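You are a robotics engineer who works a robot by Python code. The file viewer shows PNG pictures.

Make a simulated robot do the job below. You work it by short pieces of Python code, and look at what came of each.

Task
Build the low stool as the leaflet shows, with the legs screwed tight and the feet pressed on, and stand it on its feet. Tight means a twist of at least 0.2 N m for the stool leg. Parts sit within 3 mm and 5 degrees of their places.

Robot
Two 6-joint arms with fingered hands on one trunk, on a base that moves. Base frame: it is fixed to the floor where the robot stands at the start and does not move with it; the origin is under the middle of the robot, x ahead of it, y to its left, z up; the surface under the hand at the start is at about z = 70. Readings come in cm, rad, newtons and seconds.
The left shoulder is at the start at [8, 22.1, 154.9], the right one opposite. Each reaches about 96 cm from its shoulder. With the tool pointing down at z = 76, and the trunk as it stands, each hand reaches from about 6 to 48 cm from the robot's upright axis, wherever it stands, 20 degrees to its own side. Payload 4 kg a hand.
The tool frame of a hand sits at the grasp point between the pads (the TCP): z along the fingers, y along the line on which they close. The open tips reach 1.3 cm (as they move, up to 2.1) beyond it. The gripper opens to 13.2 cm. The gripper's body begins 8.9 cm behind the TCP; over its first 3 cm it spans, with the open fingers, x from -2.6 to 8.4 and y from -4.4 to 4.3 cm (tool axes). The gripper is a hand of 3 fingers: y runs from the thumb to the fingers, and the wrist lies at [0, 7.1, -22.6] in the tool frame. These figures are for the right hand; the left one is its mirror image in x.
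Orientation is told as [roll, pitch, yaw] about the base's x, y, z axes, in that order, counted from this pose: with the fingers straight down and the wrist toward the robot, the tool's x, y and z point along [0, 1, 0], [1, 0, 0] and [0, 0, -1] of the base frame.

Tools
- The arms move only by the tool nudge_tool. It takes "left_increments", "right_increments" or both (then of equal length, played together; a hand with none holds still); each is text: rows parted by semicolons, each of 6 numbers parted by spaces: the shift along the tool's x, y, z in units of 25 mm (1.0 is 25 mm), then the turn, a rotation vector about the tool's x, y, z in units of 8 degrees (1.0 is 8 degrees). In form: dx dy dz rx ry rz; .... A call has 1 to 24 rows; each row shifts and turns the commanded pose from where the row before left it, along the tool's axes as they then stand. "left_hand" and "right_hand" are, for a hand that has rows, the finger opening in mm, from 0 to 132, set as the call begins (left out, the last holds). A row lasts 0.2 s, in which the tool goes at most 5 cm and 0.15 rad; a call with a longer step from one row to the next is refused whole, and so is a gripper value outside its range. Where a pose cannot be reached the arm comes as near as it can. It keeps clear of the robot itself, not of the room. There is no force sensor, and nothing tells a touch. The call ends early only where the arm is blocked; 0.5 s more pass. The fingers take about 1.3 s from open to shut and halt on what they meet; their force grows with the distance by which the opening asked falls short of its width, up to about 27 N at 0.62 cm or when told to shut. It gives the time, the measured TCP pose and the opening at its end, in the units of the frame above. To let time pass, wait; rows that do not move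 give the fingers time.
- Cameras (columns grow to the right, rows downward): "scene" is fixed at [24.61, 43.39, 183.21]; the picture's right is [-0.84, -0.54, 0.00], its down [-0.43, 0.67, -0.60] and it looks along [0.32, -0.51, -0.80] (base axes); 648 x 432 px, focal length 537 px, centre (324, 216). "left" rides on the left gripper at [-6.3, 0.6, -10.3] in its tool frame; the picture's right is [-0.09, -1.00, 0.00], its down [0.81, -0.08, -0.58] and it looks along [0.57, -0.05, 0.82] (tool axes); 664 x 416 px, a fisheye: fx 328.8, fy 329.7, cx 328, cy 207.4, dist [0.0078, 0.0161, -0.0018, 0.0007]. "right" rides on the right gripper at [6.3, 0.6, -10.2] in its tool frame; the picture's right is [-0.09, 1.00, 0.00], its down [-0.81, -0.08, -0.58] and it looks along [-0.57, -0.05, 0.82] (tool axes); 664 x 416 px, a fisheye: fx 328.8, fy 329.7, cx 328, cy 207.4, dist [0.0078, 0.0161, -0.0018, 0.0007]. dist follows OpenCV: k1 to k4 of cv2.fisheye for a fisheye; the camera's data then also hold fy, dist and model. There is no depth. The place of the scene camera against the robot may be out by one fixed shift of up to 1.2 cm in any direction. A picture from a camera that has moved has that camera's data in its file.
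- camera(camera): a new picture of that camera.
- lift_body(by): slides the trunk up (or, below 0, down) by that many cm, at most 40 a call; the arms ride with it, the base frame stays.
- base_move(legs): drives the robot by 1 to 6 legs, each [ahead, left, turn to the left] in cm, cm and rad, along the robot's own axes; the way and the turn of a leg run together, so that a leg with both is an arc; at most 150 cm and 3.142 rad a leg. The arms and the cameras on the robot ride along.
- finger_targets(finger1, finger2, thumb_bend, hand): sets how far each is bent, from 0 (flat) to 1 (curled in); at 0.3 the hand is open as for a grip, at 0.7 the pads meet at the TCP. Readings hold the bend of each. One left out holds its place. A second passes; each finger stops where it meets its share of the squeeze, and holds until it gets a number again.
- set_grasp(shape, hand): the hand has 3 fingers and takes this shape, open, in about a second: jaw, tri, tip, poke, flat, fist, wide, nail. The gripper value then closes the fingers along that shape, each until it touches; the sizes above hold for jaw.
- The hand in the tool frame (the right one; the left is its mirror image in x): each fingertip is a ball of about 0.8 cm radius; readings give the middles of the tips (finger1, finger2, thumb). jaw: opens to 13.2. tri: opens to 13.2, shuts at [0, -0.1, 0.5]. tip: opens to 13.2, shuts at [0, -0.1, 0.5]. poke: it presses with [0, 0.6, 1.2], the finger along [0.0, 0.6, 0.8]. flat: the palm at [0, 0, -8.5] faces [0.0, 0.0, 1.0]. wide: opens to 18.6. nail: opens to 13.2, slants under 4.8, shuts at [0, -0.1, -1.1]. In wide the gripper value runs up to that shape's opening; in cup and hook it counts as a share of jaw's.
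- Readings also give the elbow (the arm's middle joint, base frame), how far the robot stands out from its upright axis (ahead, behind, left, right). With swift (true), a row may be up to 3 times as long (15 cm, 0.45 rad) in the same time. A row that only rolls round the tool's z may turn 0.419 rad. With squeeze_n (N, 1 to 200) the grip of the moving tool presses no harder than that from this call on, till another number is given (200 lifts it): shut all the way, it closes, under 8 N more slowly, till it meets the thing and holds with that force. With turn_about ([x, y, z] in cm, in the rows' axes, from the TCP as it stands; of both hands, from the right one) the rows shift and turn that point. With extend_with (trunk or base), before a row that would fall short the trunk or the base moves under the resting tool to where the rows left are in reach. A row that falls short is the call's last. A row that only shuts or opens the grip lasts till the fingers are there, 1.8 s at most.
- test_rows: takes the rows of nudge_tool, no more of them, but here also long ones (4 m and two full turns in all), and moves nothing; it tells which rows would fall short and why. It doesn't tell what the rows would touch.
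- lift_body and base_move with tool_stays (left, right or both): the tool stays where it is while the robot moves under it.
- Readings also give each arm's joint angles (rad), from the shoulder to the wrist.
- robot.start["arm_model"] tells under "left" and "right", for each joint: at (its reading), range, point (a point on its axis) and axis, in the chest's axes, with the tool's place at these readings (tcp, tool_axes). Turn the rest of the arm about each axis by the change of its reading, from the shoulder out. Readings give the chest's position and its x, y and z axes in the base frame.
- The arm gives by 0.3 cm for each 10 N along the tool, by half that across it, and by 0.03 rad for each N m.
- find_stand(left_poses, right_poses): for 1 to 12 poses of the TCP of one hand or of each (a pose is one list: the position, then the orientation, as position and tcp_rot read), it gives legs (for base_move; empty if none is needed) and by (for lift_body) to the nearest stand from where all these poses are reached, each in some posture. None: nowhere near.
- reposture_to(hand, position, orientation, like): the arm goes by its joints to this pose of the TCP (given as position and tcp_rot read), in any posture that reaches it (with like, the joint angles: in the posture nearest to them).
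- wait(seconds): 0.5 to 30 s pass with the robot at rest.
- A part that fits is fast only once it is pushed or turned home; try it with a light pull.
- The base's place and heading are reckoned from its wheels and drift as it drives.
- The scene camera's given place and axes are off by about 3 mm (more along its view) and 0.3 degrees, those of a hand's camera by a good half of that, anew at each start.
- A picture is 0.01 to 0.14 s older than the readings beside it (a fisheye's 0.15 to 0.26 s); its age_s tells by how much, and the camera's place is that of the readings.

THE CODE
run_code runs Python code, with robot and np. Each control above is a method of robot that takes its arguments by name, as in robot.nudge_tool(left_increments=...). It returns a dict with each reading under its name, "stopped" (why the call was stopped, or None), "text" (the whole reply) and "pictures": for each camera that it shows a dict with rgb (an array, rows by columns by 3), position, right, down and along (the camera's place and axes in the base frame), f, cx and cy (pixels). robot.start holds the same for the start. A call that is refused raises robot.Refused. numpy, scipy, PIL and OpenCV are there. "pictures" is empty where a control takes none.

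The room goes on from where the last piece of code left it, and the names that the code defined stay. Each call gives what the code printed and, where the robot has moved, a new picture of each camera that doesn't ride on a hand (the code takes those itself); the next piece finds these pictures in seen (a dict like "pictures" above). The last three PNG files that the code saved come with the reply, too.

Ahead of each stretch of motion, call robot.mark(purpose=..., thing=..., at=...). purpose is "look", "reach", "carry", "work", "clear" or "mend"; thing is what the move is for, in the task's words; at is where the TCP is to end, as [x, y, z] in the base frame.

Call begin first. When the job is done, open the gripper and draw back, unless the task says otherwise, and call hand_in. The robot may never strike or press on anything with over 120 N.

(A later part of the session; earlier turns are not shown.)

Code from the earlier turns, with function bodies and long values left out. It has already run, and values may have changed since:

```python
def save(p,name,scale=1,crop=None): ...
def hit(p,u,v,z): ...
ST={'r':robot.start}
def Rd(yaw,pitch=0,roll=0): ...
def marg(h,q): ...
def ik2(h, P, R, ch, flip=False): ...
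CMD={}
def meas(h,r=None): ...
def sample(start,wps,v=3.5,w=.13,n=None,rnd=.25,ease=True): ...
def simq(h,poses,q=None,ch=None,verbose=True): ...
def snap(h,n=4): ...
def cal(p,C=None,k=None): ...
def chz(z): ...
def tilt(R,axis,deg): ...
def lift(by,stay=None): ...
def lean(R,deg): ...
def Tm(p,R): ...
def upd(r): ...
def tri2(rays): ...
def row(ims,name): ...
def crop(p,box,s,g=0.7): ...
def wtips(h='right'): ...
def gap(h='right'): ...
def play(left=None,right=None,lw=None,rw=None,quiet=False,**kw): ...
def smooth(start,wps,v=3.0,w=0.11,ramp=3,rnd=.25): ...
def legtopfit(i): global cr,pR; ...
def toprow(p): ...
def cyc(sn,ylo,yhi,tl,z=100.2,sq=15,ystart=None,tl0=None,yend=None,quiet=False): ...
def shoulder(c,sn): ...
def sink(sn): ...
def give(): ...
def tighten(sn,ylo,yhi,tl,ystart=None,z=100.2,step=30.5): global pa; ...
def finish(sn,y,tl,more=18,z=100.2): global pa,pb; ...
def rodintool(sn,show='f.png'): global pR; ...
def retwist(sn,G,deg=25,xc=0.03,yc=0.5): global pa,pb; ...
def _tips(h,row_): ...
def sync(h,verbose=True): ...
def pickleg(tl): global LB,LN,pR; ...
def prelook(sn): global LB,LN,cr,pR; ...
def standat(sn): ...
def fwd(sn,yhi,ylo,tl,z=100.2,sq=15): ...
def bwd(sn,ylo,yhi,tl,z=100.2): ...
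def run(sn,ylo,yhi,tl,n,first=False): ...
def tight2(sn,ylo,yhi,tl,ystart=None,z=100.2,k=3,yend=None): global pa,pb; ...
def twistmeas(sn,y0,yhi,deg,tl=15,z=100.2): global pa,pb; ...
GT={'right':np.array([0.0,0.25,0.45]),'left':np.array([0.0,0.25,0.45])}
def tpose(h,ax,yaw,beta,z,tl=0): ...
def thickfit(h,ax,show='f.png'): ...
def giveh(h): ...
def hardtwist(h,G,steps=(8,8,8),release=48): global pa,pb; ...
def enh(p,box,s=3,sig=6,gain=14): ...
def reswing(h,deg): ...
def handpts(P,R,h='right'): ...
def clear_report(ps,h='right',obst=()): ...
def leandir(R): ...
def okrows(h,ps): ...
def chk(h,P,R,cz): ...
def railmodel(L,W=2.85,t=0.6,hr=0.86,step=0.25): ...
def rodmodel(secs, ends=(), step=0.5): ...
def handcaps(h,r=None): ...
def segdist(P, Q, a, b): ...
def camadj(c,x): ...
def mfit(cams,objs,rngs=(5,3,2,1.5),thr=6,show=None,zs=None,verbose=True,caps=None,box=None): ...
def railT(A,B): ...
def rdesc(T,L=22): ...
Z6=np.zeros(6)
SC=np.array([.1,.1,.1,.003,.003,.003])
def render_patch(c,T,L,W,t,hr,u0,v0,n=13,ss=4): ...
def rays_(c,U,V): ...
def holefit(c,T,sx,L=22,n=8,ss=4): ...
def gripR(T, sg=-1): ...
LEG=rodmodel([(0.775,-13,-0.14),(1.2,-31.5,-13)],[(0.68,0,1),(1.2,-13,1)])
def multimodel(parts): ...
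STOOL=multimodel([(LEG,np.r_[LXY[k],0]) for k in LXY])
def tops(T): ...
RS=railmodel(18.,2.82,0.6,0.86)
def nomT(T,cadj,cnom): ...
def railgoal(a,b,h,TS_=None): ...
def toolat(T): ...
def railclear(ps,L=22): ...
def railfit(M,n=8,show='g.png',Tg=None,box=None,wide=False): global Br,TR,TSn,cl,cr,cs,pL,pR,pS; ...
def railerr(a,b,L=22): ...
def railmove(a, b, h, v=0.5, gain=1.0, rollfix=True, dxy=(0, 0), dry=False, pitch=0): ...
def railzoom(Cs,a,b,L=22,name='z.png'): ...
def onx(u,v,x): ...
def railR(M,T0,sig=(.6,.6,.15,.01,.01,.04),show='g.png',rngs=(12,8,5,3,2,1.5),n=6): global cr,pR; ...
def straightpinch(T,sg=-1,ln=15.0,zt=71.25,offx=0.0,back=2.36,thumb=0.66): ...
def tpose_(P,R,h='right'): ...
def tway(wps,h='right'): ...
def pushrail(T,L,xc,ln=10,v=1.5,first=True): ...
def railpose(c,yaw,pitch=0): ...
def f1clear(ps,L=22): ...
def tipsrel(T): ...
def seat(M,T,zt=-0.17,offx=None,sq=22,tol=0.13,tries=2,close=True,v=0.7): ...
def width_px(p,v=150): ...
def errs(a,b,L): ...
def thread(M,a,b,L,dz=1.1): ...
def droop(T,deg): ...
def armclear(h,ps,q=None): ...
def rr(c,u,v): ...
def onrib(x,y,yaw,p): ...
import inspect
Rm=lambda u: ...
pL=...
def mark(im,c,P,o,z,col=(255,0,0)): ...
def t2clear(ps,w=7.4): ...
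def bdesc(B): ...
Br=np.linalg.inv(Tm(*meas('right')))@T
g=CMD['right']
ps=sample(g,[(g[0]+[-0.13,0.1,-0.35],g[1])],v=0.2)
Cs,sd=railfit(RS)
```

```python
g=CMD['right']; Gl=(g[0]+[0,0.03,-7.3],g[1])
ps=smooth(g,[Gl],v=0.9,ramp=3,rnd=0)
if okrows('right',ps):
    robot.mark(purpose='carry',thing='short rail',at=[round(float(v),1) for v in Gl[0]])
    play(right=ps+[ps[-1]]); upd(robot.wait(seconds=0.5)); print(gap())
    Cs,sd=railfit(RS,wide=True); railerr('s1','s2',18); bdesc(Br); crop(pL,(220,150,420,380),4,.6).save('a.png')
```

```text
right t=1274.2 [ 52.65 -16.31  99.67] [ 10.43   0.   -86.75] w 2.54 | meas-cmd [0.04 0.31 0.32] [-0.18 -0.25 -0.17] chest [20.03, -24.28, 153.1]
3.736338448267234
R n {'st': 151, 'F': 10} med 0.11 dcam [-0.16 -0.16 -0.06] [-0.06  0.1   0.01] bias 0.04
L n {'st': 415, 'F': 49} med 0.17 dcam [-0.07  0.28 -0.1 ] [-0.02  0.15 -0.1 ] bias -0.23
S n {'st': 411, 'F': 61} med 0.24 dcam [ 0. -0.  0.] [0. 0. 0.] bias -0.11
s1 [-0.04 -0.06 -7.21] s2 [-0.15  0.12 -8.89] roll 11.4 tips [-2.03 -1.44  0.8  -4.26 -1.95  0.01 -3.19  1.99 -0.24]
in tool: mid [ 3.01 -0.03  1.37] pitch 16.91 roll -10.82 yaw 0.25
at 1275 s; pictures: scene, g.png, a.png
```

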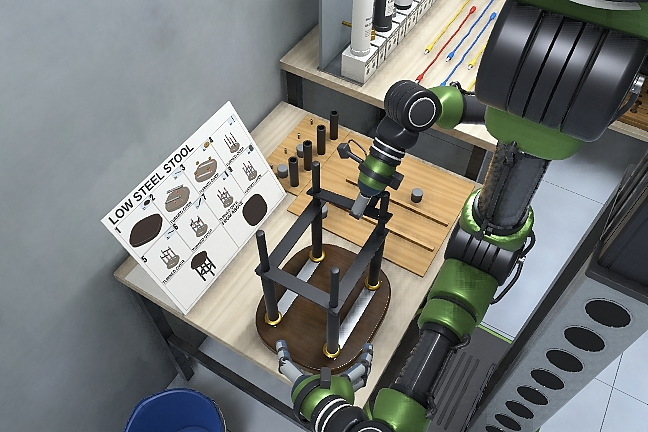

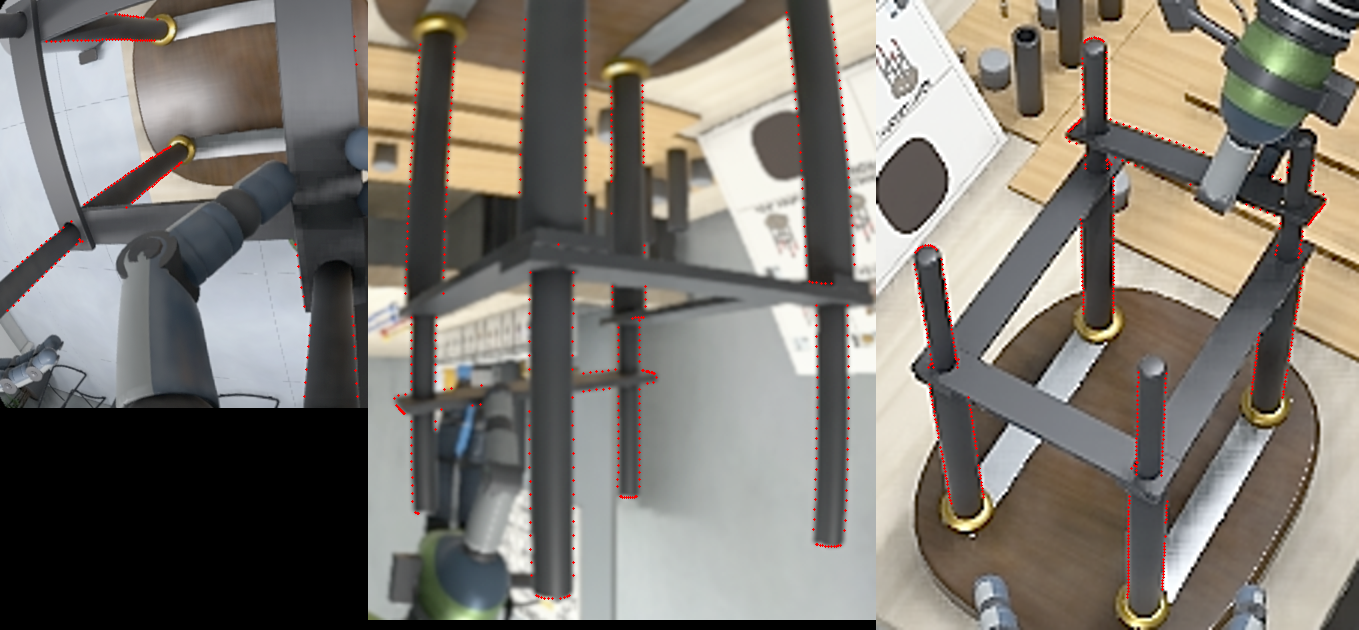

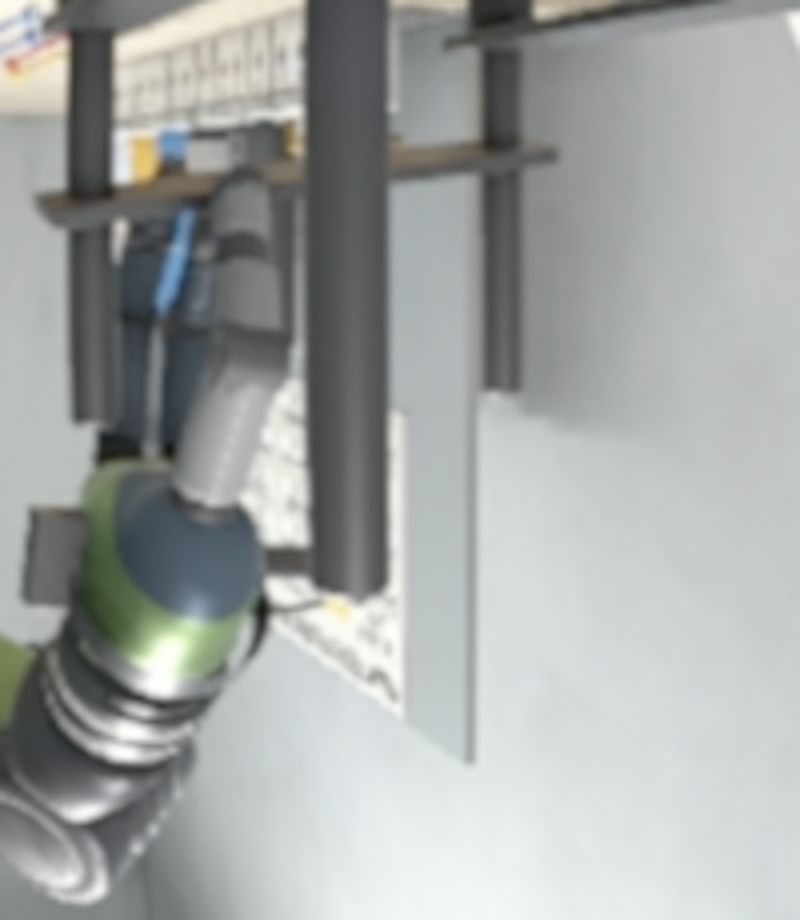

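```python
g=CMD['right']; robot.mark(purpose='clear',thing='short rail',at=[round(float(v),1) for v in g[0]])
g2=(g[0]+[0,0,0.25],g[1]); play(right=[g2]*3,rw=44); upd(robot.wait(seconds=0.5))
pL=snap('left',8); pS=snap('scene',8); pR=snap('right',8)
row([crop(pL,(220,100,480,330),3,.6),crop(pS,(230,150,420,380),3,.7)],'z.png')
```

```text
right t=1275.9 [ 52.77 -16.51  99.68] [ 10.2   -0.06 -86.52] w 4.37 | meas-cmd [0.16 0.11 0.08] [-0.25 -0.03  0.06] chest [19.85, -24.44, 153.06]
at 1276 s; pictures: scene, z.png
```

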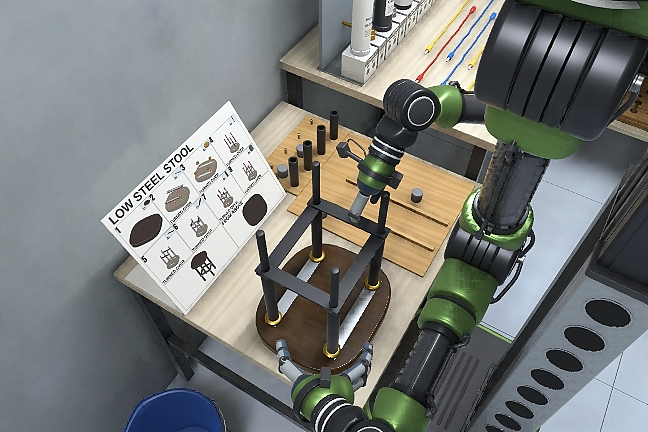

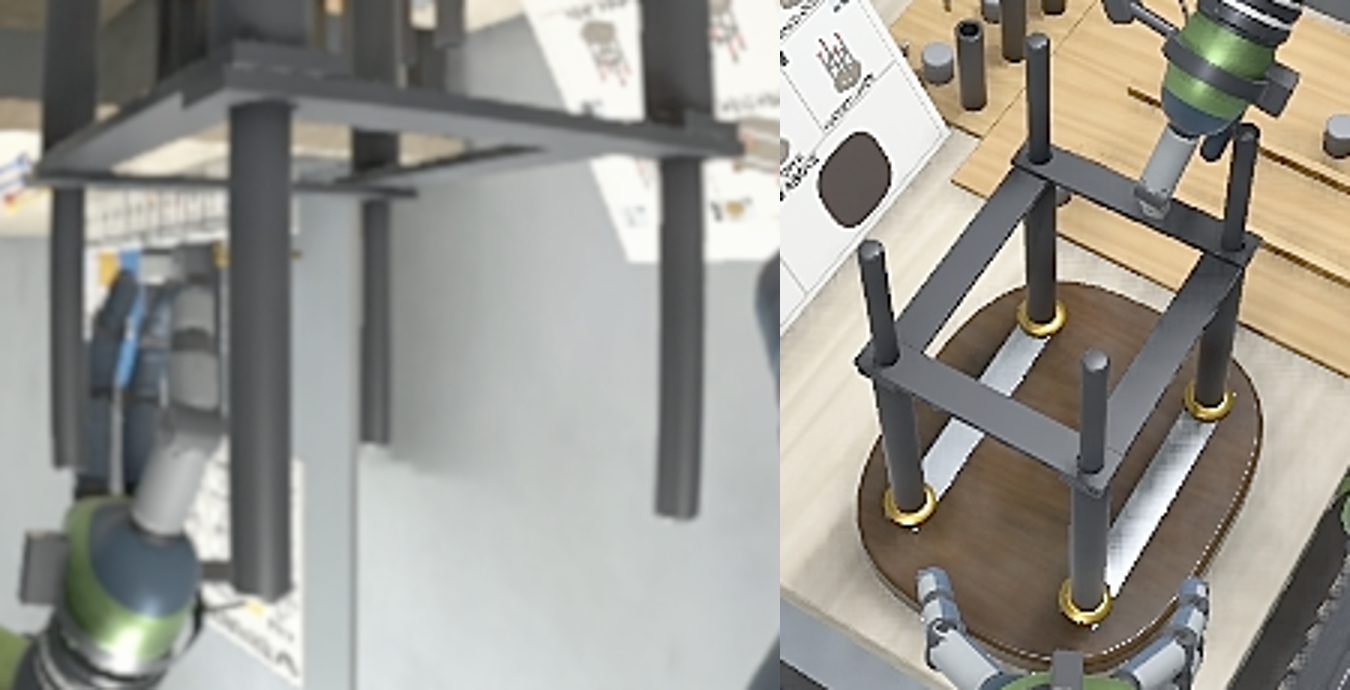

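```python
print(STOOL.keys(), tops(TSn), TSn)
crop(pS,(260,0,420,210),5,.8).save('a.png')
```

```text
dict_keys(['f', 'ins']) {'s1': array([ 48.42, -16.38, 106.62]), 's2': array([ 63.41, -15.77, 106.62]), 's3': array([ 47.66,   2.61, 106.6 ]), 's4': array([ 62.64,   3.21, 106.59])} [[  1.    -0.04   0.    55.53]
 [  0.04   1.     0.    -6.58]
 [ -0.    -0.     1.   106.61]
 [  0.     0.     0.     1.  ]]
at 1276 s; pictures: a.png
```

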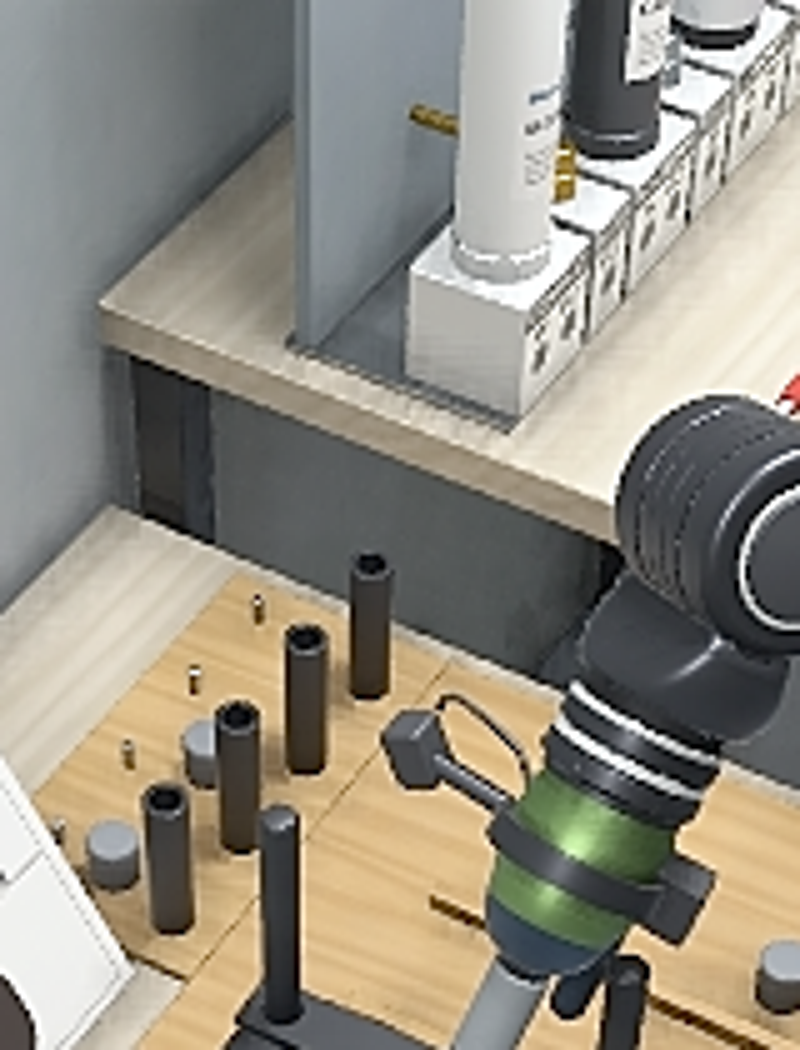

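```python
cs=cal(pS); cl=cal(pL)
SLV=rodmodel([(1.2,0,9.55)],ends=[(1.2,9.55,1),(1.2,0,-1)],step=.4)
SP=[(82.48,-33.8),(82.64,-40.82),(82.8,-47.84),(82.93,-54.83)]
Cs,Ts,sd=mfit({'S':(cs,Z6)},{i:(SLV,Tm(np.r_[p,70.8],np.eye(3)),[.4,.4,.02,.002,.002,.001]) for i,p in enumerate(SP)},show='g.png',rngs=(2,1.5,1.5))
for i in Ts: print(Ts[i][:3,3])
f=lambda x,y:(260+x/5-.5,y/5-.5)
for nm,(x,y),z in (('rackbase near corner',(512,430),84.9),('box bottom corner',(520,415),85.3),('panel corner',(292,345),84.9),('slab edge',(400,430),84.9),('slab edge',(600,510),84.9)):
    print(nm,hit(cs,*f(x,y),z))
# box top corner height
for z in (93,94,95,96): print(z,hit(cs,*f(525,315),z),hit(cs,*f(502,258),z+1))
```

```text
S n {0: 68, 1: 64, 2: 68, 3: 67} med 0.10 dcam [-0. -0.  0.] [ 0. -0.  0.] bias -0.11
[ 82.43 -33.76  70.8 ]
[ 82.61 -40.77  70.8 ]
[ 82.74 -47.76  70.8 ]
[ 82.8  -54.67  70.8 ]
rackbase near corner [ 79.47 -64.1   84.9 ]
box bottom corner [ 79.52 -65.02  85.3 ]
panel corner [ 93.94 -63.79  84.9 ]
slab edge [ 84.76 -60.72  84.9 ]
slab edge [ 72.08 -60.87  84.9 ]
93 [ 79.05 -63.82  93.  ] [ 81.94 -66.24  94.  ]
94 [ 78.45 -62.63  94.  ] [ 81.29 -65.01  95.  ]
95 [ 77.84 -61.44  95.  ] [ 80.65 -63.78  96.  ]
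96 [ 77.23 -60.25  96.  ] [ 80.   -62.55  97.  ]
at 1276 s; pictures: g.png
```

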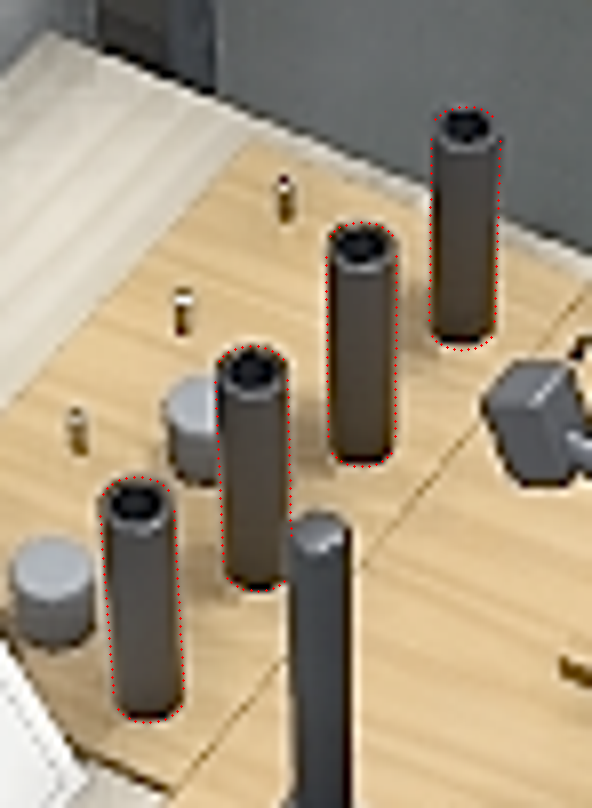

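```python
def yr(P,cz,ln=0,bt=0,lo=-180,hi=180):
    o=''
    for y in range(lo,hi+1,10):
        R=tilt(lean(Rd(y),ln),[0,1,0],bt); q,e=ik2('right',np.array(P,float),R,chz(cz)); m=marg('right',q)
        o+=('|' if y%90==0 else '')+('x' if e>.1 else '#' if m.min()>.06 else str(int(np.argmin(m))))
    return o
t=tops(TSn)
for cz,ln in ((153,0),(153,-12),(158,-12),(148,0),(148,-12)):
    print('chest',cz,'lean',ln)
    for i in (0,3): print(' pick',i,yr((*SP[i],77.5),cz,ln))
    for k in t: print('   ',k,' ',yr((*t[k][:2],114),cz,ln),' ',yr((*t[k][:2],101),cz,ln))
```

```text
chest 153 lean 0
 pick 0 |xxxxxxxxx|xxxxxxxxx|xxxxxxxxx|xxxxxxxxx|x
 pick 3 |xxxxxxxxx|xxxxxxxxx|xxxxxxxxx|xxxxxxxxx|x
    s1   |#####55##|###444444|444444444|444444444|#   |#####55##|######444|444444444|444444###|#
    s2   |###555###|###444444|444444444|444444###|#   |####55###|#####4444|444444444|4444#####|#
    s3   |######555|######444|444444444|44444444#|#   |######55#|#########|444444444|444444###|#
    s4   |#####55##|######444|444444444|444444###|#   |#####55##|#########|#xxxxxxxx|xx#######|#
chest 153 lean -12
 pick 0 |#####xxxx|xxxxxxxxx|xxxxxxxxx|xxxxxxxx#|#
 pick 3 |###xxxxxx|xxxxxxxxx|xxxxxxxxx|xxxxx####|#
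    s1   |#####55##|####44444|444444444|44444444#|#   |#####55##|######444|444444444|444444###|#
    s2   |###555###|###444444|444444444|444444###|#   |####5####|#####4444|444444444|4444#####|#
    s3   |######55#|#######44|444444444|44444444#|#   |#######5#|########4|444444444|444444###|#
    s4   |#####55##|######444|44xxxxxxx|x44444###|#   |#####55##|########x|xxxxxxxxx|xxxx#####|#
chest 158 lean -12
 pick 0 |xxxxxxxxx|xxxxxxxxx|xxxxxxxxx|xxxxxxxxx|x
 pick 3 |xxxxxxxxx|xxxxxxxxx|xxxxxxxxx|xxxxxxxxx|x
    s1   |#####55##|#####4444|444444444|4444444##|#   |#####55##|######444|444444444|444444###|#
    s2   |####5####|####44444|444444444|44444####|#   |####5####|######444|444444444|444######|#
    s3   |######55#|#######44|444444444|4444444##|#   |#######5#|#########|#44xxxxxx|xx444####|#
    s4   |#####55##|#######44|4xxxxxxxx|xx444####|#   |#####55##|######xxx|xxxxxxxxx|xxxxxx###|#
chest 148 lean 0
 pick 0 |#5######x|xxxxxxxxx|xxxxxxxxx|xxxx#####|#
 pick 3 |######xxx|xxxxxxxxx|xxxxxxxxx|xx######5|#
    s1   |44##5555#|#44444444|444444444|444444444|4   |#####55##|#####4444|444444444|4444444##|#
    s2   |###555###|#44444444|444444444|44444444#|#   |###555###|####44444|444444444|44444####|#
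    s3   |######555|#####4444|444444444|444444444|#   |######55#|########4|444444444|4444444##|#
    s4   |#####55##|#####4444|444444444|4444444##|#   |#####55##|########4|444444444|4444#####|#
chest 148 lean -12
 pick 0 |#5######x|xxxxxxxxx|xxxxxxxxx|xxxxx####|#
 pick 3 |######xxx|xxxxxxxxx|xxxxxxxxx|xx######5|#
    s1   |####2552#|###444444|444444444|444444444|#   |#####55##|#####4444|444444444|4444444##|#
    s2   |###555###|###444444|444444444|444444###|#   |####5####|####44444|444444444|44444####|#
    s3   |######555|######444|444444444|44444444#|#   |######55#|########4|444444444|4444444##|#
    s4   |#####55##|######444|444xxxxxx|444444###|#   |#####55##|#########|xxxxxxxxx|xxx######|#
at 1276 s; pictures: none, as the robot has not moved
```

```python
print([c.cell_contents for c in LEG['f'].__closure__], GT, SC)
parts0=[c.cell_contents for c in STOOL['f'].__closure__][0]; print([d for M,d in parts0],[[c.cell_contents for c in M['f'].__closure__] for M,d in parts0][0])
SPm=[Ts[i][:2,3].copy() for i in range(4)]
def spose(ax,z,yaw,ln,bt):
    R=tilt(lean(Rd(yaw),ln),[0,1,0],bt); return (np.r_[ax[:2],z]-R@[0,.3,.45],R)
for cz,ln,bt in ((149.5,-8,0),(149.5,-8,10),(151,-10,0),(151,-10,10),(148,-6,8)):
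    print(cz,ln,bt)
    for i,ys in ((0,(-150,-135)),(1,(-155,-140)),(2,(-165,-150)),(3,(-180,-170))): print('  pick',i,[chk('right',*spose(SPm[i],76.9,y,ln,bt),cz) for y in ys])
    for k in t: print('  ',k,[chk('right',*spose(t[k],115,y,ln,bt),cz) for y in (-110,-100,-90,-80)],[chk('right',*spose(t[k],101,y,ln,bt),cz) for y in (-110,-100,-90,-80)])
```

```text
[[(0.68, 0, 1), (1.2, -13, 1)], [(0.775, -13, -0.14), (1.2, -31.5, -13)], 0.5] {'right': array([0.  , 0.25, 0.45]), 'left': array([0.  , 0.25, 0.45])} [0.1 0.1 0.1 0.  0.  0. ]
[array([-7.5, -9.5,  0. ]), array([ 7.5, -9.5,  0. ]), array([-7.5,  9.5,  0. ]), array([7.5, 9.5, 0. ])] [[(0.68, 0, 1), (1.2, -13, 1)], [(0.775, -13, -0.14), (1.2, -31.5, -13)], 0.5]
149.5 -8 0
  pick 0 [' 0.73(5) ', ' 0.64(2) ']
  pick 1 [' 0.78(5) ', ' 0.70(2) ']
  pick 2 [' 0.68(5) ', ' 0.73(2) ']
  pick 3 [' 0.34(5) ', ' 0.76(2) ']
   s1 [' 0.07(2) ', ' 0.09(2) ', ' 0.12(2) ', ' 0.15(4) '] [' 0.21(5) ', ' 0.34(2) ', ' 0.37(2) ', ' 0.40(2) ']
   s2 [' 0.28(5) ', ' 0.29(4) ', ' 0.21(4) ', ' 0.13(4) '] [' 0.46(5) ', ' 0.62(4) ', ' 0.51(4) ', ' 0.40(4) ']
   s3 ['-0.10(5) ', ' 0.05(5) ', ' 0.20(5) ', ' 0.34(5) '] ['-0.09(5) ', ' 0.13(5) ', ' 0.33(5) ', ' 0.52(5) ']
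   s4 [' 0.11(5) ', ' 0.27(5) ', ' 0.43(5) ', ' 0.43(4) '] [' 0.21(5) ', ' 0.42(5) ', ' 0.61(5) ', ' 0.70(4) ']
149.5 -8 10
  pick 0 [' 0.38(5) ', ' 0.78(2) ']
  pick 1 [' 0.49(5) ', ' 0.83(2) ']
  pick 2 [' 0.33(5) ', ' 0.85(2) ']
  pick 3 ['-0.12(5) ', ' 0.46(5) ']
   s1 [' 0.04(2) ', ' 0.04(2) ', ' 0.05(2) ', ' 0.07(2) '] [' 0.12(5) ', ' 0.31(2) ', ' 0.31(2) ', ' 0.33(2) ']
   s2 [' 0.34(5) ', ' 0.37(4) ', ' 0.30(4) ', ' 0.22(4) '] [' 0.46(5) ', ' 0.60(2) ', ' 0.62(2) ', ' 0.53(4) ']
   s3 ['-0.07(5) ', ' 0.09(5) ', ' 0.24(5) ', ' 0.39(5) '] ['-0.13(5) ', ' 0.09(5) ', ' 0.31(5) ', ' 0.52(5) ']
   s4 [' 0.14(5) ', ' 0.31(5) ', ' 0.47(5) ', ' 0.50(4) '] [' 0.16(5) ', ' 0.39(5) ', ' 0.61(5) ', ' 0.81(4) ']
151 -10 0
  pick 0 [' 0.63(2) ', ' 0.50(2) ']
  pick 1 [' 0.70(2) ', ' 0.57(2) ']
  pick 2 [' 0.72(2) ', ' 0.62(2) ']
  pick 3 [' 0.51(5) ', ' 0.66(2) ']
   s1 [' 0.07(2) ', ' 0.10(2) ', ' 0.13(2) ', ' 0.17(2) '] [' 0.24(5) ', ' 0.37(2) ', ' 0.40(2) ', ' 0.44(2) ']
   s2 [' 0.31(5) ', ' 0.35(4) ', ' 0.27(4) ', ' 0.18(4) '] [' 0.51(5) ', ' 0.68(4) ', ' 0.56(4) ', ' 0.44(4) ']
   s3 ['-0.10(5) ', ' 0.06(5) ', ' 0.22(5) ', ' 0.37(5) '] ['-0.08(5) ', ' 0.15(5) ', ' 0.37(5) ', ' 0.56(5) ']
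   s4 [' 0.13(5) ', ' 0.29(5) ', ' 0.45(5) ', ' 0.47(4) '] [' 0.23(5) ', ' 0.45(5) ', ' 0.65(5) ', ' 0.75(4) ']
151 -10 10
  pick 0 [' 0.54(5) ', ' 0.68(2) ']
  pick 1 [' 0.65(5) ', ' 0.74(2) ']
  pick 2 [' 0.45(5) ', ' 0.75(2) ']
  pick 3 ['-0.03(5) ', ' 0.63(5) ']
   s1 [' 0.05(2) ', ' 0.05(2) ', ' 0.06(2) ', ' 0.09(2) '] [' 0.13(5) ', ' 0.34(2) ', ' 0.35(2) ', ' 0.37(2) ']
   s2 [' 0.36(5) ', ' 0.38(2) ', ' 0.37(4) ', ' 0.28(4) '] [' 0.49(5) ', ' 0.62(2) ', ' 0.65(2) ', ' 0.58(4) ']
   s3 ['-0.08(5) ', ' 0.09(5) ', ' 0.25(5) ', ' 0.41(5) '] ['-0.13(5) ', ' 0.09(5) ', ' 0.33(5) ', ' 0.56(5) ']
   s4 [' 0.14(5) ', ' 0.32(5) ', ' 0.49(5) ', ' 0.55(4) '] [' 0.17(5) ', ' 0.42(5) ', ' 0.65(5) ', ' 0.85(5) ']
148 -6 8
  pick 0 [' 0.38(5) ', ' 0.84(2) ']
  pick 1 [' 0.46(5) ', ' 0.89(2) ']
  pick 2 [' 0.33(5) ', ' 0.90(2) ']
  pick 3 ['-0.04(5) ', ' 0.43(5) ']
   s1 [' 0.04(2) ', ' 0.04(2) ', ' 0.06(2) ', ' 0.08(2) '] [' 0.13(5) ', ' 0.28(2) ', ' 0.29(2) ', ' 0.31(2) ']
   s2 [' 0.31(5) ', ' 0.28(4) ', ' 0.22(4) ', ' 0.15(4) '] [' 0.43(5) ', ' 0.59(2) ', ' 0.56(4) ', ' 0.46(4) ']
   s3 ['-0.06(5) ', ' 0.08(5) ', ' 0.22(5) ', ' 0.37(5) '] ['-0.11(5) ', ' 0.09(5) ', ' 0.30(5) ', ' 0.50(5) ']
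   s4 [' 0.13(5) ', ' 0.29(5) ', ' 0.45(5) ', ' 0.43(4) '] [' 0.16(5) ', ' 0.38(5) ', ' 0.58(5) ', ' 0.73(4) ']
at 1276 s; pictures: none, as the robot has not moved
```

```python
cz=153.06
for ln,bt in ((-11,0),(-11,6),(-11,10)):
    print(cz,ln,bt)
    for i,ys in ((0,(-160,-150)),(1,(-165,-155)),(2,(-170,-160)),(3,(-178,-170))): print('  pick',i,[chk('right',*spose(SPm[i],77.0,y,ln,bt),cz) for y in ys],end='')
    print()
    for k in t: print('  ',k,[chk('right',*spose(t[k],115,y,ln,bt),cz) for y in (-100,-90,-80)],[chk('right',*spose(t[k],101,y,ln,bt),cz) for y in (-100,-90,-80)])
g=CMD['right']; LN,BT=-11,6
Gp=spose(SPm[0],77.0,-152,LN,BT); pre=(Gp[0]+[0,0,5.2],Gp[1])
Ry=lambda y: spose((0,0),0,y,LN,BT)[1]
ps=smooth(g,[(g[0]+[1.5,-1,5],g[1]),(np.array([58,-26,106.]),Ry(-100)),(np.array([73,-33,97.]),Ry(-140)),(Gp[0]+[-1,0,10],Gp[1]),pre],v=3.5,w=.12,ramp=4,rnd=.4)
def legclear(ps,h='right',w=3.0):
    best=99; s=1 if h=='right' else -1
    L=np.array([[x,y,z] for x in(-2.1,0,2.1) for y,z in((w+.8,.5),(-w-.8,.5),(w+3.2,-3.6),(-w-3.2,-3.6),(4.4,-9),(-4.4,-9),(0,-9))]+[[s*8.4,2.5,-9],[s*8.4,-2,-9],[s*5,0,-10],[-s*5,0,-12]])
    for P,R in ps:
        X=P+L@R.T
        for k,t_ in tops(TSn).items(): best=min(best,np.hypot(np.clip(np.hypot(*(X[:,:2]-t_[:2]).T)-.8,0,None),np.clip(X[:,2]-t_[2],0,None)).min())
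    return round(float(best),1)
print(len(ps),okrows('right',ps+[Gp]),[legclear([p]) for p in ps],armclear('right',ps)); simq('right',ps+[Gp])
```

```text
153.06 -11 0
  pick 0 [' 0.47(2) ', ' 0.41(2) ']  pick 1 [' 0.57(2) ', ' 0.51(2) ']  pick 2 [' 0.57(2) ', ' 0.50(2) ']  pick 3 [' 0.51(2) ', ' 0.45(2) ']
   s1 [' 0.12(2) ', ' 0.16(2) ', ' 0.20(2) '] [' 0.42(2) ', ' 0.45(2) ', ' 0.49(2) ']
   s2 [' 0.41(4) ', ' 0.32(4) ', ' 0.23(4) '] [' 0.73(5) ', ' 0.61(4) ', ' 0.49(4) ']
   s3 [' 0.08(5) ', ' 0.24(5) ', ' 0.40(5) '] [' 0.17(5) ', ' 0.40(5) ', ' 0.61(5) ']
   s4 [' 0.32(5) ', ' 0.48(5) ', ' 0.52(4) '] [' 0.49(5) ', ' 0.70(5) ', ' 0.80(4) ']
153.06 -11 6
  pick 0 ['-0.03(5) ', ' 0.49(2) ']  pick 1 [' 0.31(5) ', ' 0.58(2) ']  pick 2 [' 0.60(2) ', ' 0.59(2) ']  pick 3 [' 0.54(2) ', ' 0.53(2) ']
   s1 [' 0.09(2) ', ' 0.11(2) ', ' 0.15(2) '] [' 0.40(2) ', ' 0.41(2) ', ' 0.44(2) ']
   s2 [' 0.43(2) ', ' 0.38(4) ', ' 0.29(4) '] [' 0.69(2) ', ' 0.70(4) ', ' 0.57(4) ']
   s3 [' 0.08(5) ', ' 0.26(5) ', ' 0.42(5) '] [' 0.13(5) ', ' 0.38(5) ', ' 0.60(5) ']
   s4 [' 0.33(5) ', ' 0.50(5) ', ' 0.57(4) '] [' 0.47(5) ', ' 0.69(5) ', ' 0.87(4) ']
153.06 -11 10
  pick 0 [' 0.47(2) ', ' 0.51(2) ']  pick 1 [' 0.15(5) ', ' 0.60(2) ']  pick 2 ['-0.01(5) ', ' 0.61(2) ']  pick 3 ['-0.03(5) ', ' 0.55(2) ']
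   s1 [' 0.08(2) ', ' 0.09(2) ', ' 0.12(2) '] [' 0.39(2) ', ' 0.40(2) ', ' 0.42(2) ']
   s2 [' 0.40(2) ', ' 0.43(4) ', ' 0.33(4) '] [' 0.67(2) ', ' 0.70(2) ', ' 0.63(4) ']
   s3 [' 0.09(5) ', ' 0.26(5) ', ' 0.43(5) '] [' 0.09(5) ', ' 0.35(5) ', ' 0.59(5) ']
   s4 [' 0.33(5) ', ' 0.51(5) ', ' 0.61(4) '] [' 0.44(5) ', ' 0.69(5) ', ' 0.90(5) ']
20 True [2.1, 3.2, 3.3, 3.6, 4.7, 5.3, 6.0, 5.8, 6.4, 8.5, 11.2, 13.0, 13.6, 14.6, 15.8, 17.2, 18.1, 18.5, 18.7, 18.8] ({'s1': 17.6, 's2': 22.1, 's3': 31.1, 's4': 34.3}, array([ 41.26, -43.39, 118.22]))
right 21 rows; err 0.01 margin (0.341, 'row', 16, 'joint', 5) max dq 0.69 q [-0.22  0.43  0.53  1.05 -0.15  1.86]
at 1276 s; pictures: scene
```

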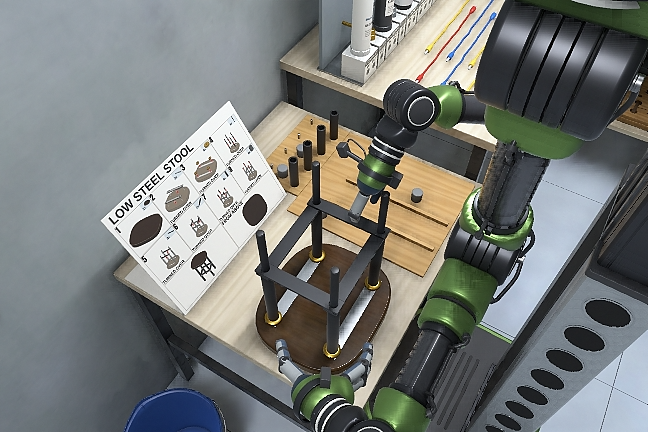

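```python
def qq(P,R,cz):
    q,e=ik2('right',np.array(P,float),R,chz(cz)); m=marg('right',q); return '%.2f(%d) w%.2f%s'%(m.min(),np.argmin(m),q[4],'X' if e>.1 else '')
for cz,ln,bt in ((150,-5,0),(150,-8,0),(150,-5,8),(151,-6,0),(149,-4,0),(153,-11,0)):
    print(cz,ln,bt)
    for i,ys in ((0,(-150,-140,-130)),(1,(-155,-145,-135)),(2,(-165,-155,-145)),(3,(-178,-170,-160))): print('  pick',i,[qq(*spose(SPm[i],77.0,y,ln,bt),cz) for y in ys], qq(*spose(SPm[i],83.0,ys[1],ln,bt),cz))
    print('  s1',[qq(*spose(t['s1'],115,y,ln,bt),cz) for y in (-100,-90,-80)],' s2',[qq(*spose(t['s2'],115,y,ln,bt),cz) for y in (-100,-90)])
```

```text
150 -5 0
  pick 0 ['0.66(2) w-0.44', '0.60(2) w-0.54', '0.51(2) w-0.65'] 0.72(5) w-0.75
  pick 1 ['0.72(5) w-0.48', '0.67(2) w-0.59', '0.59(2) w-0.70'] 0.76(5) w-0.78
  pick 2 ['0.61(5) w-0.46', '0.70(2) w-0.56', '0.63(2) w-0.67'] 0.69(5) w-0.76
  pick 3 ['0.39(5) w-0.40', '0.69(2) w-0.47', '0.63(2) w-0.57'] 0.48(5) w-0.68
  s1 ['0.12(2) w-1.76', '0.14(2) w-1.82', '0.12(4) w-1.88']  s2 ['0.26(4) w-1.75', '0.19(4) w-1.82']
150 -8 0
  pick 0 ['0.70(2) w-0.42', '0.64(2) w-0.54', '0.55(2) w-0.66'] 0.78(5) w-0.72
  pick 1 ['0.76(2) w-0.46', '0.70(2) w-0.58', '0.61(2) w-0.71'] 0.82(5) w-0.76
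  pick 2 ['0.70(5) w-0.43', '0.73(2) w-0.55', '0.65(2) w-0.68'] 0.75(5) w-0.73
  pick 3 ['0.46(5) w-0.36', '0.73(2) w-0.44', '0.67(2) w-0.56'] 0.53(5) w-0.64
  s1 ['0.10(2) w-1.70', '0.13(2) w-1.77', '0.17(4) w-1.84']  s2 ['0.30(4) w-1.71', '0.23(4) w-1.78']
150 -5 8
  pick 0 ['0.41(5) w-0.36', '0.71(2) w-0.44', '0.68(2) w-0.56'] 0.63(5) w-0.66
  pick 1 ['0.50(5) w-0.40', '0.77(2) w-0.49', '0.74(2) w-0.60'] 0.69(5) w-0.69
  pick 2 ['0.36(5) w-0.38', '0.79(2) w-0.46', '0.76(2) w-0.57'] 0.60(5) w-0.67
  pick 3 ['0.06(5) w-0.35', '0.47(5) w-0.38', '0.74(2) w-0.47'] 0.34(5) w-0.61
  s1 ['0.08(2) w-1.70', '0.09(2) w-1.74', '0.11(2) w-1.80']  s2 ['0.32(4) w-1.69', '0.26(4) w-1.75']
151 -6 0
  pick 0 ['0.59(2) w-0.39', '0.51(2) w-0.50', '0.38(2) w-0.61'] 0.77(5) w-0.71
  pick 1 ['0.66(2) w-0.44', '0.59(2) w-0.55', '0.49(2) w-0.66'] 0.81(5) w-0.74
  pick 2 ['0.68(2) w-0.41', '0.63(2) w-0.52', '0.54(2) w-0.64'] 0.74(5) w-0.72
  pick 3 ['0.47(5) w-0.34', '0.62(2) w-0.42', '0.55(2) w-0.53'] 0.52(5) w-0.63
  s1 ['0.12(2) w-1.71', '0.15(2) w-1.77', '0.16(4) w-1.84']  s2 ['0.29(4) w-1.71', '0.22(4) w-1.78']
149 -4 0
  pick 0 ['0.59(5) w-0.49', '0.68(2) w-0.59', '0.60(2) w-0.69'] 0.67(5) w-0.79
  pick 1 ['0.64(5) w-0.53', '0.73(2) w-0.63', '0.67(2) w-0.74'] 0.72(5) w-0.82
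  pick 2 ['0.54(5) w-0.51', '0.76(2) w-0.60', '0.70(2) w-0.71'] 0.65(5) w-0.80
  pick 3 ['0.32(5) w-0.46', '0.63(5) w-0.51', '0.70(2) w-0.61'] 0.44(5) w-0.72
  s1 ['0.11(2) w-1.81', '0.14(2) w-1.86', '0.08(4) w-1.92']  s2 ['0.22(4) w-1.79', '0.16(4) w-1.85']
153 -11 0
  pick 0 ['0.42(2) w-0.29', '0.18(2) w-0.44', '0.10(2) w-0.57X'] 0.88(2) w-0.61
  pick 1 ['0.52(2) w-0.34', '0.39(2) w-0.49', '0.25(2) w-0.62X'] 0.92(2) w-0.65
  pick 2 ['0.55(2) w-0.30', '0.46(2) w-0.45', '0.18(2) w-0.58'] 0.94(2) w-0.62
  pick 3 ['0.52(2) w-0.20', '0.46(2) w-0.32', '0.30(2) w-0.47'] 0.72(5) w-0.51
  s1 ['0.12(2) w-1.55', '0.16(2) w-1.63', '0.20(2) w-1.72']  s2 ['0.41(4) w-1.60', '0.32(4) w-1.68']
at 1276 s; pictures: none, as the robot has not moved
```

```python
LN,BT=-6,0; Ry=lambda y: spose((0,0),0,y,LN,BT)[1]
g=CMD['right']; Gp=spose(SPm[0],77.0,-140,LN,BT); pre=(Gp[0]+[0,0,5.2+3],Gp[1])
ps=smooth(g,[(g[0]+[1.5,-1,5],g[1]),(np.array([58,-26,106.]),Ry(-100)),(np.array([73,-33,98.]),Ry(-130)),(Gp[0]+[-1,0,12],Gp[1]),pre],v=3.5,w=.12,ramp=4,rnd=.4)
print(len(ps),legclear(ps)); simq('right',ps)
if okrows('right',ps):
    robot.mark(purpose='reach',thing='sleeve',at=[round(float(v),1) for v in Gp[0]])
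    play(right=ps,rw=44); lift(-3.0); upd(robot.wait(seconds=0.5))
    pR=snap('right',6); cr=cal(pR); save(pR,'a.png')
    Cs,Ts,sd=mfit({'R':(cr,Z6)},{i:(SLV,Tm(np.r_[p,70.8],np.eye(3)),[.4,.4,.1,.003,.003,.001]) for i,p in enumerate(SPm)},show='g.png',rngs=(10,6,4,2,1.5))
    for i in Ts: print(Ts[i][:3,3])
    print(wtips())
```

```text
19 2.1
right 19 rows; err 0.01 margin (0.394, 'row', 4, 'joint', 2) max dq 0.15 q [-0.14  0.34  0.99  0.62 -0.71  2.24]
right t=1280.9 [ 82.77 -33.39  85.69] [  -0.06    5.9  -139.97] w 4.43 | meas-cmd [0.14 0.21 0.01] [-0.02  0.11  0.03] chest [20.18, -24.43, 153.01]
left t=1282.0 [43.36 12.66 95.85] [  56.26    4.53 -151.95] w 12.46 | meas-cmd [ 0.13 -0.03  0.2 ] [ 0.06  0.03 -0.04] chest [20.08, -24.48, 150.25]
right t=1282.0 [ 82.72 -33.41  82.97] [  -0.06    5.9  -139.97] w 4.43 | meas-cmd [0.09 0.19 0.29] [-0.02  0.11  0.03] chest [20.08, -24.48, 150.25]
R n {0: 67, 1: 32} med 0.13 dcam [ 0. -0.  0.] [-0. -0. -0.] bias 0.62
[ 82.34 -33.82  70.92]
[ 82.48 -40.81  70.96]
[ 82.74 -47.76  70.8 ]
[ 82.8  -54.67  70.8 ]
[[ 81.34 -36.14  82.2 ]
 [ 79.71 -34.32  82.16]
 [ 85.16 -31.37  82.92]]
at 1282 s; pictures: scene, a.png, g.png
```

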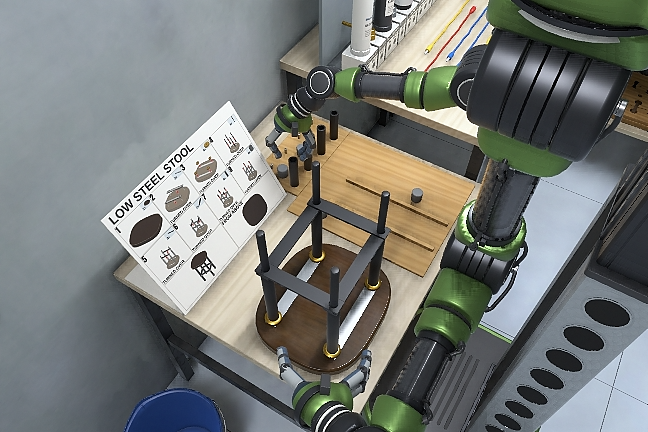

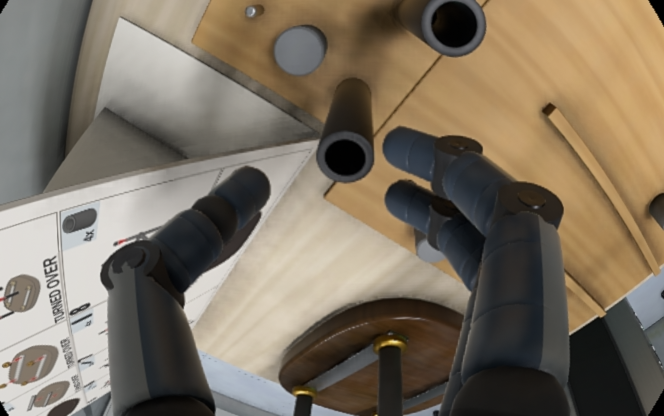

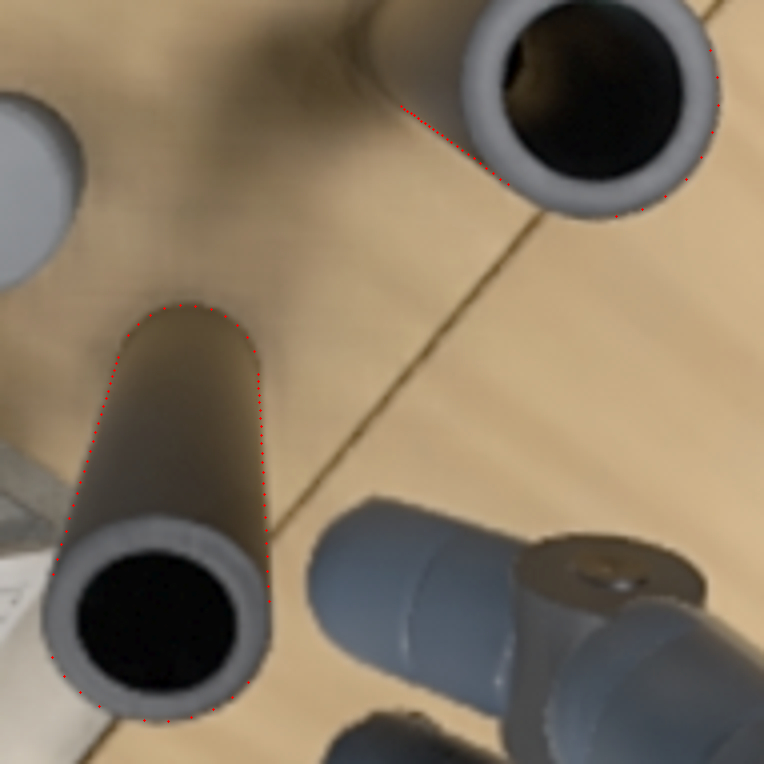

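```python
pS=snap('scene',6); cs=cal(pS)
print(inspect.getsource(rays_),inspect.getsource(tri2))
c0=hit(cr,319,139,70.3); print(c0)
# edge: plane through the right camera, cut with the scene camera's ray to the leaflet's top corner
def ray(c,u,v): p=hit(c,u,v,c['position'][2]-10); d=p-np.array(c['position']); return d/np.linalg.norm(d)
o=np.array(cr['position']); n=np.cross(ray(cr,319,139),ray(cr,150,172))
d=ray(cs,229.5,101); oS=np.array(cs['position']); top=oS+d*((o-oS)@n)/(d@n); print(top, hit(cs,286,193,70.2))
E=c0+np.linspace(0,1,60)[:,None]*(top-c0); Pl=np.concatenate([E+[0,dy,0] for dy in (0,.5,1,2,3)])
for dz in (5.0,5.6):
    for a,b,r_ in handcaps('right')[6:9]:
        S=a+np.linspace(0,1,10)[:,None]*(b-a)-[0.15,0.2,dz]; print(dz,round(np.linalg.norm(S[:,None]-Pl[None],axis=2).min()-r_,2),end='; ')
```

```text
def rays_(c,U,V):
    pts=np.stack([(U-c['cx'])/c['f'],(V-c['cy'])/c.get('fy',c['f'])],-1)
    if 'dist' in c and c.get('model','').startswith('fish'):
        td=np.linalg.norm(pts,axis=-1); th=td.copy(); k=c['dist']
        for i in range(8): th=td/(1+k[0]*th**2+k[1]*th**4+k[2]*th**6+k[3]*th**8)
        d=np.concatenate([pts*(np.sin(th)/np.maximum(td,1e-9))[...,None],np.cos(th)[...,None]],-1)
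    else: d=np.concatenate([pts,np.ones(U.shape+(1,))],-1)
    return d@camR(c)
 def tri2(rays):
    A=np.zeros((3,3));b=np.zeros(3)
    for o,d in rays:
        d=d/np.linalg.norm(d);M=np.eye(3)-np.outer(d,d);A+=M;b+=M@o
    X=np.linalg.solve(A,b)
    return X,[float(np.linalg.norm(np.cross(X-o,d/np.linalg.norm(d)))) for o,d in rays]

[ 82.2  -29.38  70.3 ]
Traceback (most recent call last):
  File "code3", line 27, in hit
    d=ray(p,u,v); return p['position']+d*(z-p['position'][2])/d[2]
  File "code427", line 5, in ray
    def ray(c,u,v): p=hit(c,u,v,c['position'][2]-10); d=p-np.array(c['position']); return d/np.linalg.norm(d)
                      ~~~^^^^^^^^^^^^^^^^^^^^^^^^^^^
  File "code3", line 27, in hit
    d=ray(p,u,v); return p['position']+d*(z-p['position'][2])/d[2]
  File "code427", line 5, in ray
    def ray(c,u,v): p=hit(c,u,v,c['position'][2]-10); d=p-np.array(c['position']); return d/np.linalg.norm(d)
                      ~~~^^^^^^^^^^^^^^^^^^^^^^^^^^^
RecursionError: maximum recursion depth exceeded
at 1282 s; pictures: none, as the robot has not moved
```

```python
def ray(c,u,v):
    d=rays_(c,np.array([float(u)]),np.array([float(v)]))[0]; return d/np.linalg.norm(d)
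print(hit(cr,319,139,70.3))
o=np.array(cr['position']); n=np.cross(ray(cr,319,139),ray(cr,150,172))
d=ray(cs,229.5,101); oS=np.array(cs['position']); top=oS+d*((o-oS)@n)/(d@n); print(top, hit(cs,286,193,70.2))
E=c0+np.linspace(0,1,60)[:,None]*(top-c0); Pl=np.concatenate([E+[0,dy,0] for dy in (0,.5,1,2,3)])
for dz in (5.0,5.6):
    for a,b,r_ in handcaps('right')[6:9]:
        S=a+np.linspace(0,1,10)[:,None]*(b-a)-[0.15,0.2,dz]; print(dz,round(np.linalg.norm(S[:,None]-Pl[None],axis=2).min()-r_,2),end='; ')
```

```text
[ 82.2  -29.38  70.3 ]
[ 96.9  -29.34  96.5 ] [ 82.7  -30.18  70.2 ]
5.0 0.53; 5.0 0.23; 5.0 1.12; 5.6 0.39; 5.6 0.09; 5.6 0.87;
at 1282 s; pictures: none, as the robot has not moved
```

```python
TSl=Ts[0]; g=CMD['right']; off=meas('right')[0]-g[0]
Gp=spose(TSl[:2,3],77.3,-152,LN,BT); Gc=(Gp[0]-off,Gp[1])
for a,b,r_ in handcaps('right')[6:9]:
    D=Tm(*Gp)@np.linalg.inv(Tm(*meas('right'))); S=(a+np.linspace(0,1,10)[:,None]*(b-a))@D[:3,:3].T+D[:3,3]; print(round(np.linalg.norm(S[:,None]-Pl[None],axis=2).min()-r_,2),end='; ')
ps=smooth(g,[(Gc[0]+[0,0,3.4],Ry(-149)),Gc],v=1.2,w=.08,ramp=2,rnd=.3); simq('right',ps)
if okrows('right',ps):
    play(right=ps+[ps[-1]],rw=39); upd(robot.wait(seconds=0.5))
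    pR=snap('right',6); cr=cal(pR); save(pR,'a.png')
    Cs,Ts,sd=mfit({'R':(cr,Z6)},{0:(SLV,TSl,[.3,.3,.1,.003,.003,.001])},show='g.png',rngs=(10,6,4,2,1.5))
    Ti=np.linalg.inv(Tm(*meas('right'))); print(Ts[0][:3,3],(Ti@Ts[0]@[0,0,6.4,1])[:3],ST['r']['right_fingertips'])
```

```text
1.18; 0.88; 1.3; right 7 rows; err 0.00 margin (0.579, 'row', 3, 'joint', 5) max dq 0.08 q [-0.18  0.39  0.74  0.58 -0.42  2.38]
right t=1284.3 [ 82.53 -33.56  77.49] [   0.17    5.84 -152.01] w 3.81 | meas-cmd [ 0.09  0.34 -0.02] [-0.22  0.06 -0.02] chest [20.09, -24.47, 150.25]
R n {0: 56} med 0.17 dcam [-0. -0.  0.] [ 0. -0. -0.] bias 0.25
[ 82.21 -33.79  70.96] [0.09 0.39 0.08] [[1.17, 2.69, 0.45], [-1.18, 2.75, 0.47], [-0.03, -2.79, 0.42]]
at 1285 s; pictures: scene, a.png, g.png
```

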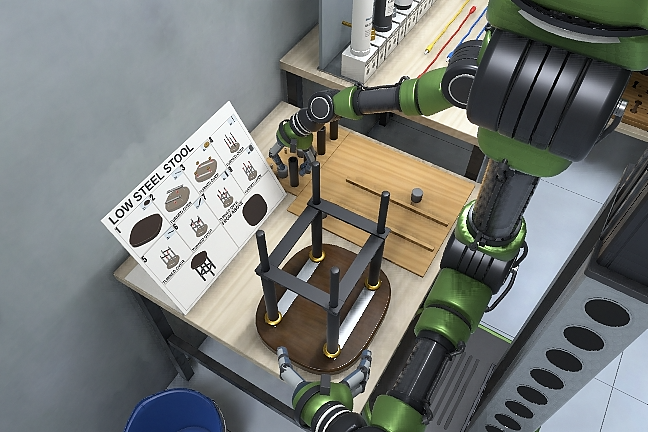

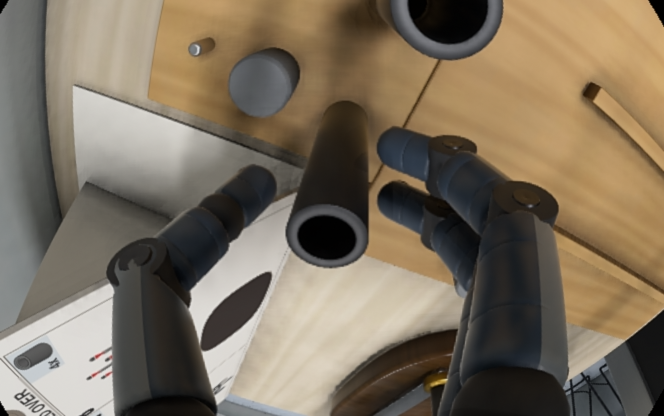

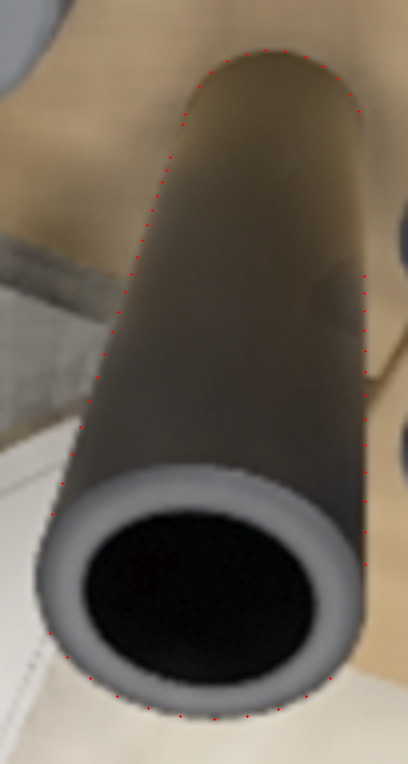

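```python
def tdesc(B): print('in tool: grip pt',(B@[0,0,6.2,1])[:3],'bottom',B[:3,3],'axis',B[:3,2])
def inhand(M,T0,sig=(.3,.3,.3,.04,.04,.001),show='g.png',rngs=(14,10,6,4,2,1.5)):
    global pR,cr,Br
    pR=snap('right',6); cr=cal(pR)
    Cs,Ts,sd=mfit({'R':(cr,Z6)},{0:(M,T0,list(sig))},show=show,rngs=rngs); Br=np.linalg.inv(Tm(*meas('right')))@Ts[0]; return Ts[0]
TSl=Ts[0]; tdesc(np.linalg.inv(Tm(*meas('right')))@TSl)
g=CMD['right']; play(right=[g]*5,rw=0,squeeze_n=18); print(ST['r']['right_fingertips'],gap())
T=inhand(SLV,TSl); tdesc(Br); print(T[:3,3],T[:3,2]); save(pR,'a.png')
```

```text
in tool: grip pt [0.09 0.41 0.28] bottom [0.04 1.04 6.44] axis [ 0.01 -0.1  -0.99]
right t=1287.7 [ 82.54 -33.57  77.4 ] [   0.17    5.79 -151.89] w 1.68 | meas-cmd [ 0.1   0.33 -0.11] [-0.25  0.11  0.09] chest [20.09, -24.48, 150.25]
[[1.24, 1.74, 0.52], [-1.23, 1.87, 0.48], [-0.05, -1.31, 0.24]] 3.125831889273638
R n {0: 40} med 0.20 dcam [0. 0. 0.] [0. 0. 0.] bias 0.14
in tool: grip pt [0.16 0.37 0.04] bottom [0.08 0.74 6.23] axis [ 0.01 -0.06 -1.  ]
[ 82.49 -33.7   71.13] [-0.03 -0.03  1.  ]
at 1288 s; pictures: scene, g.png, a.png
```

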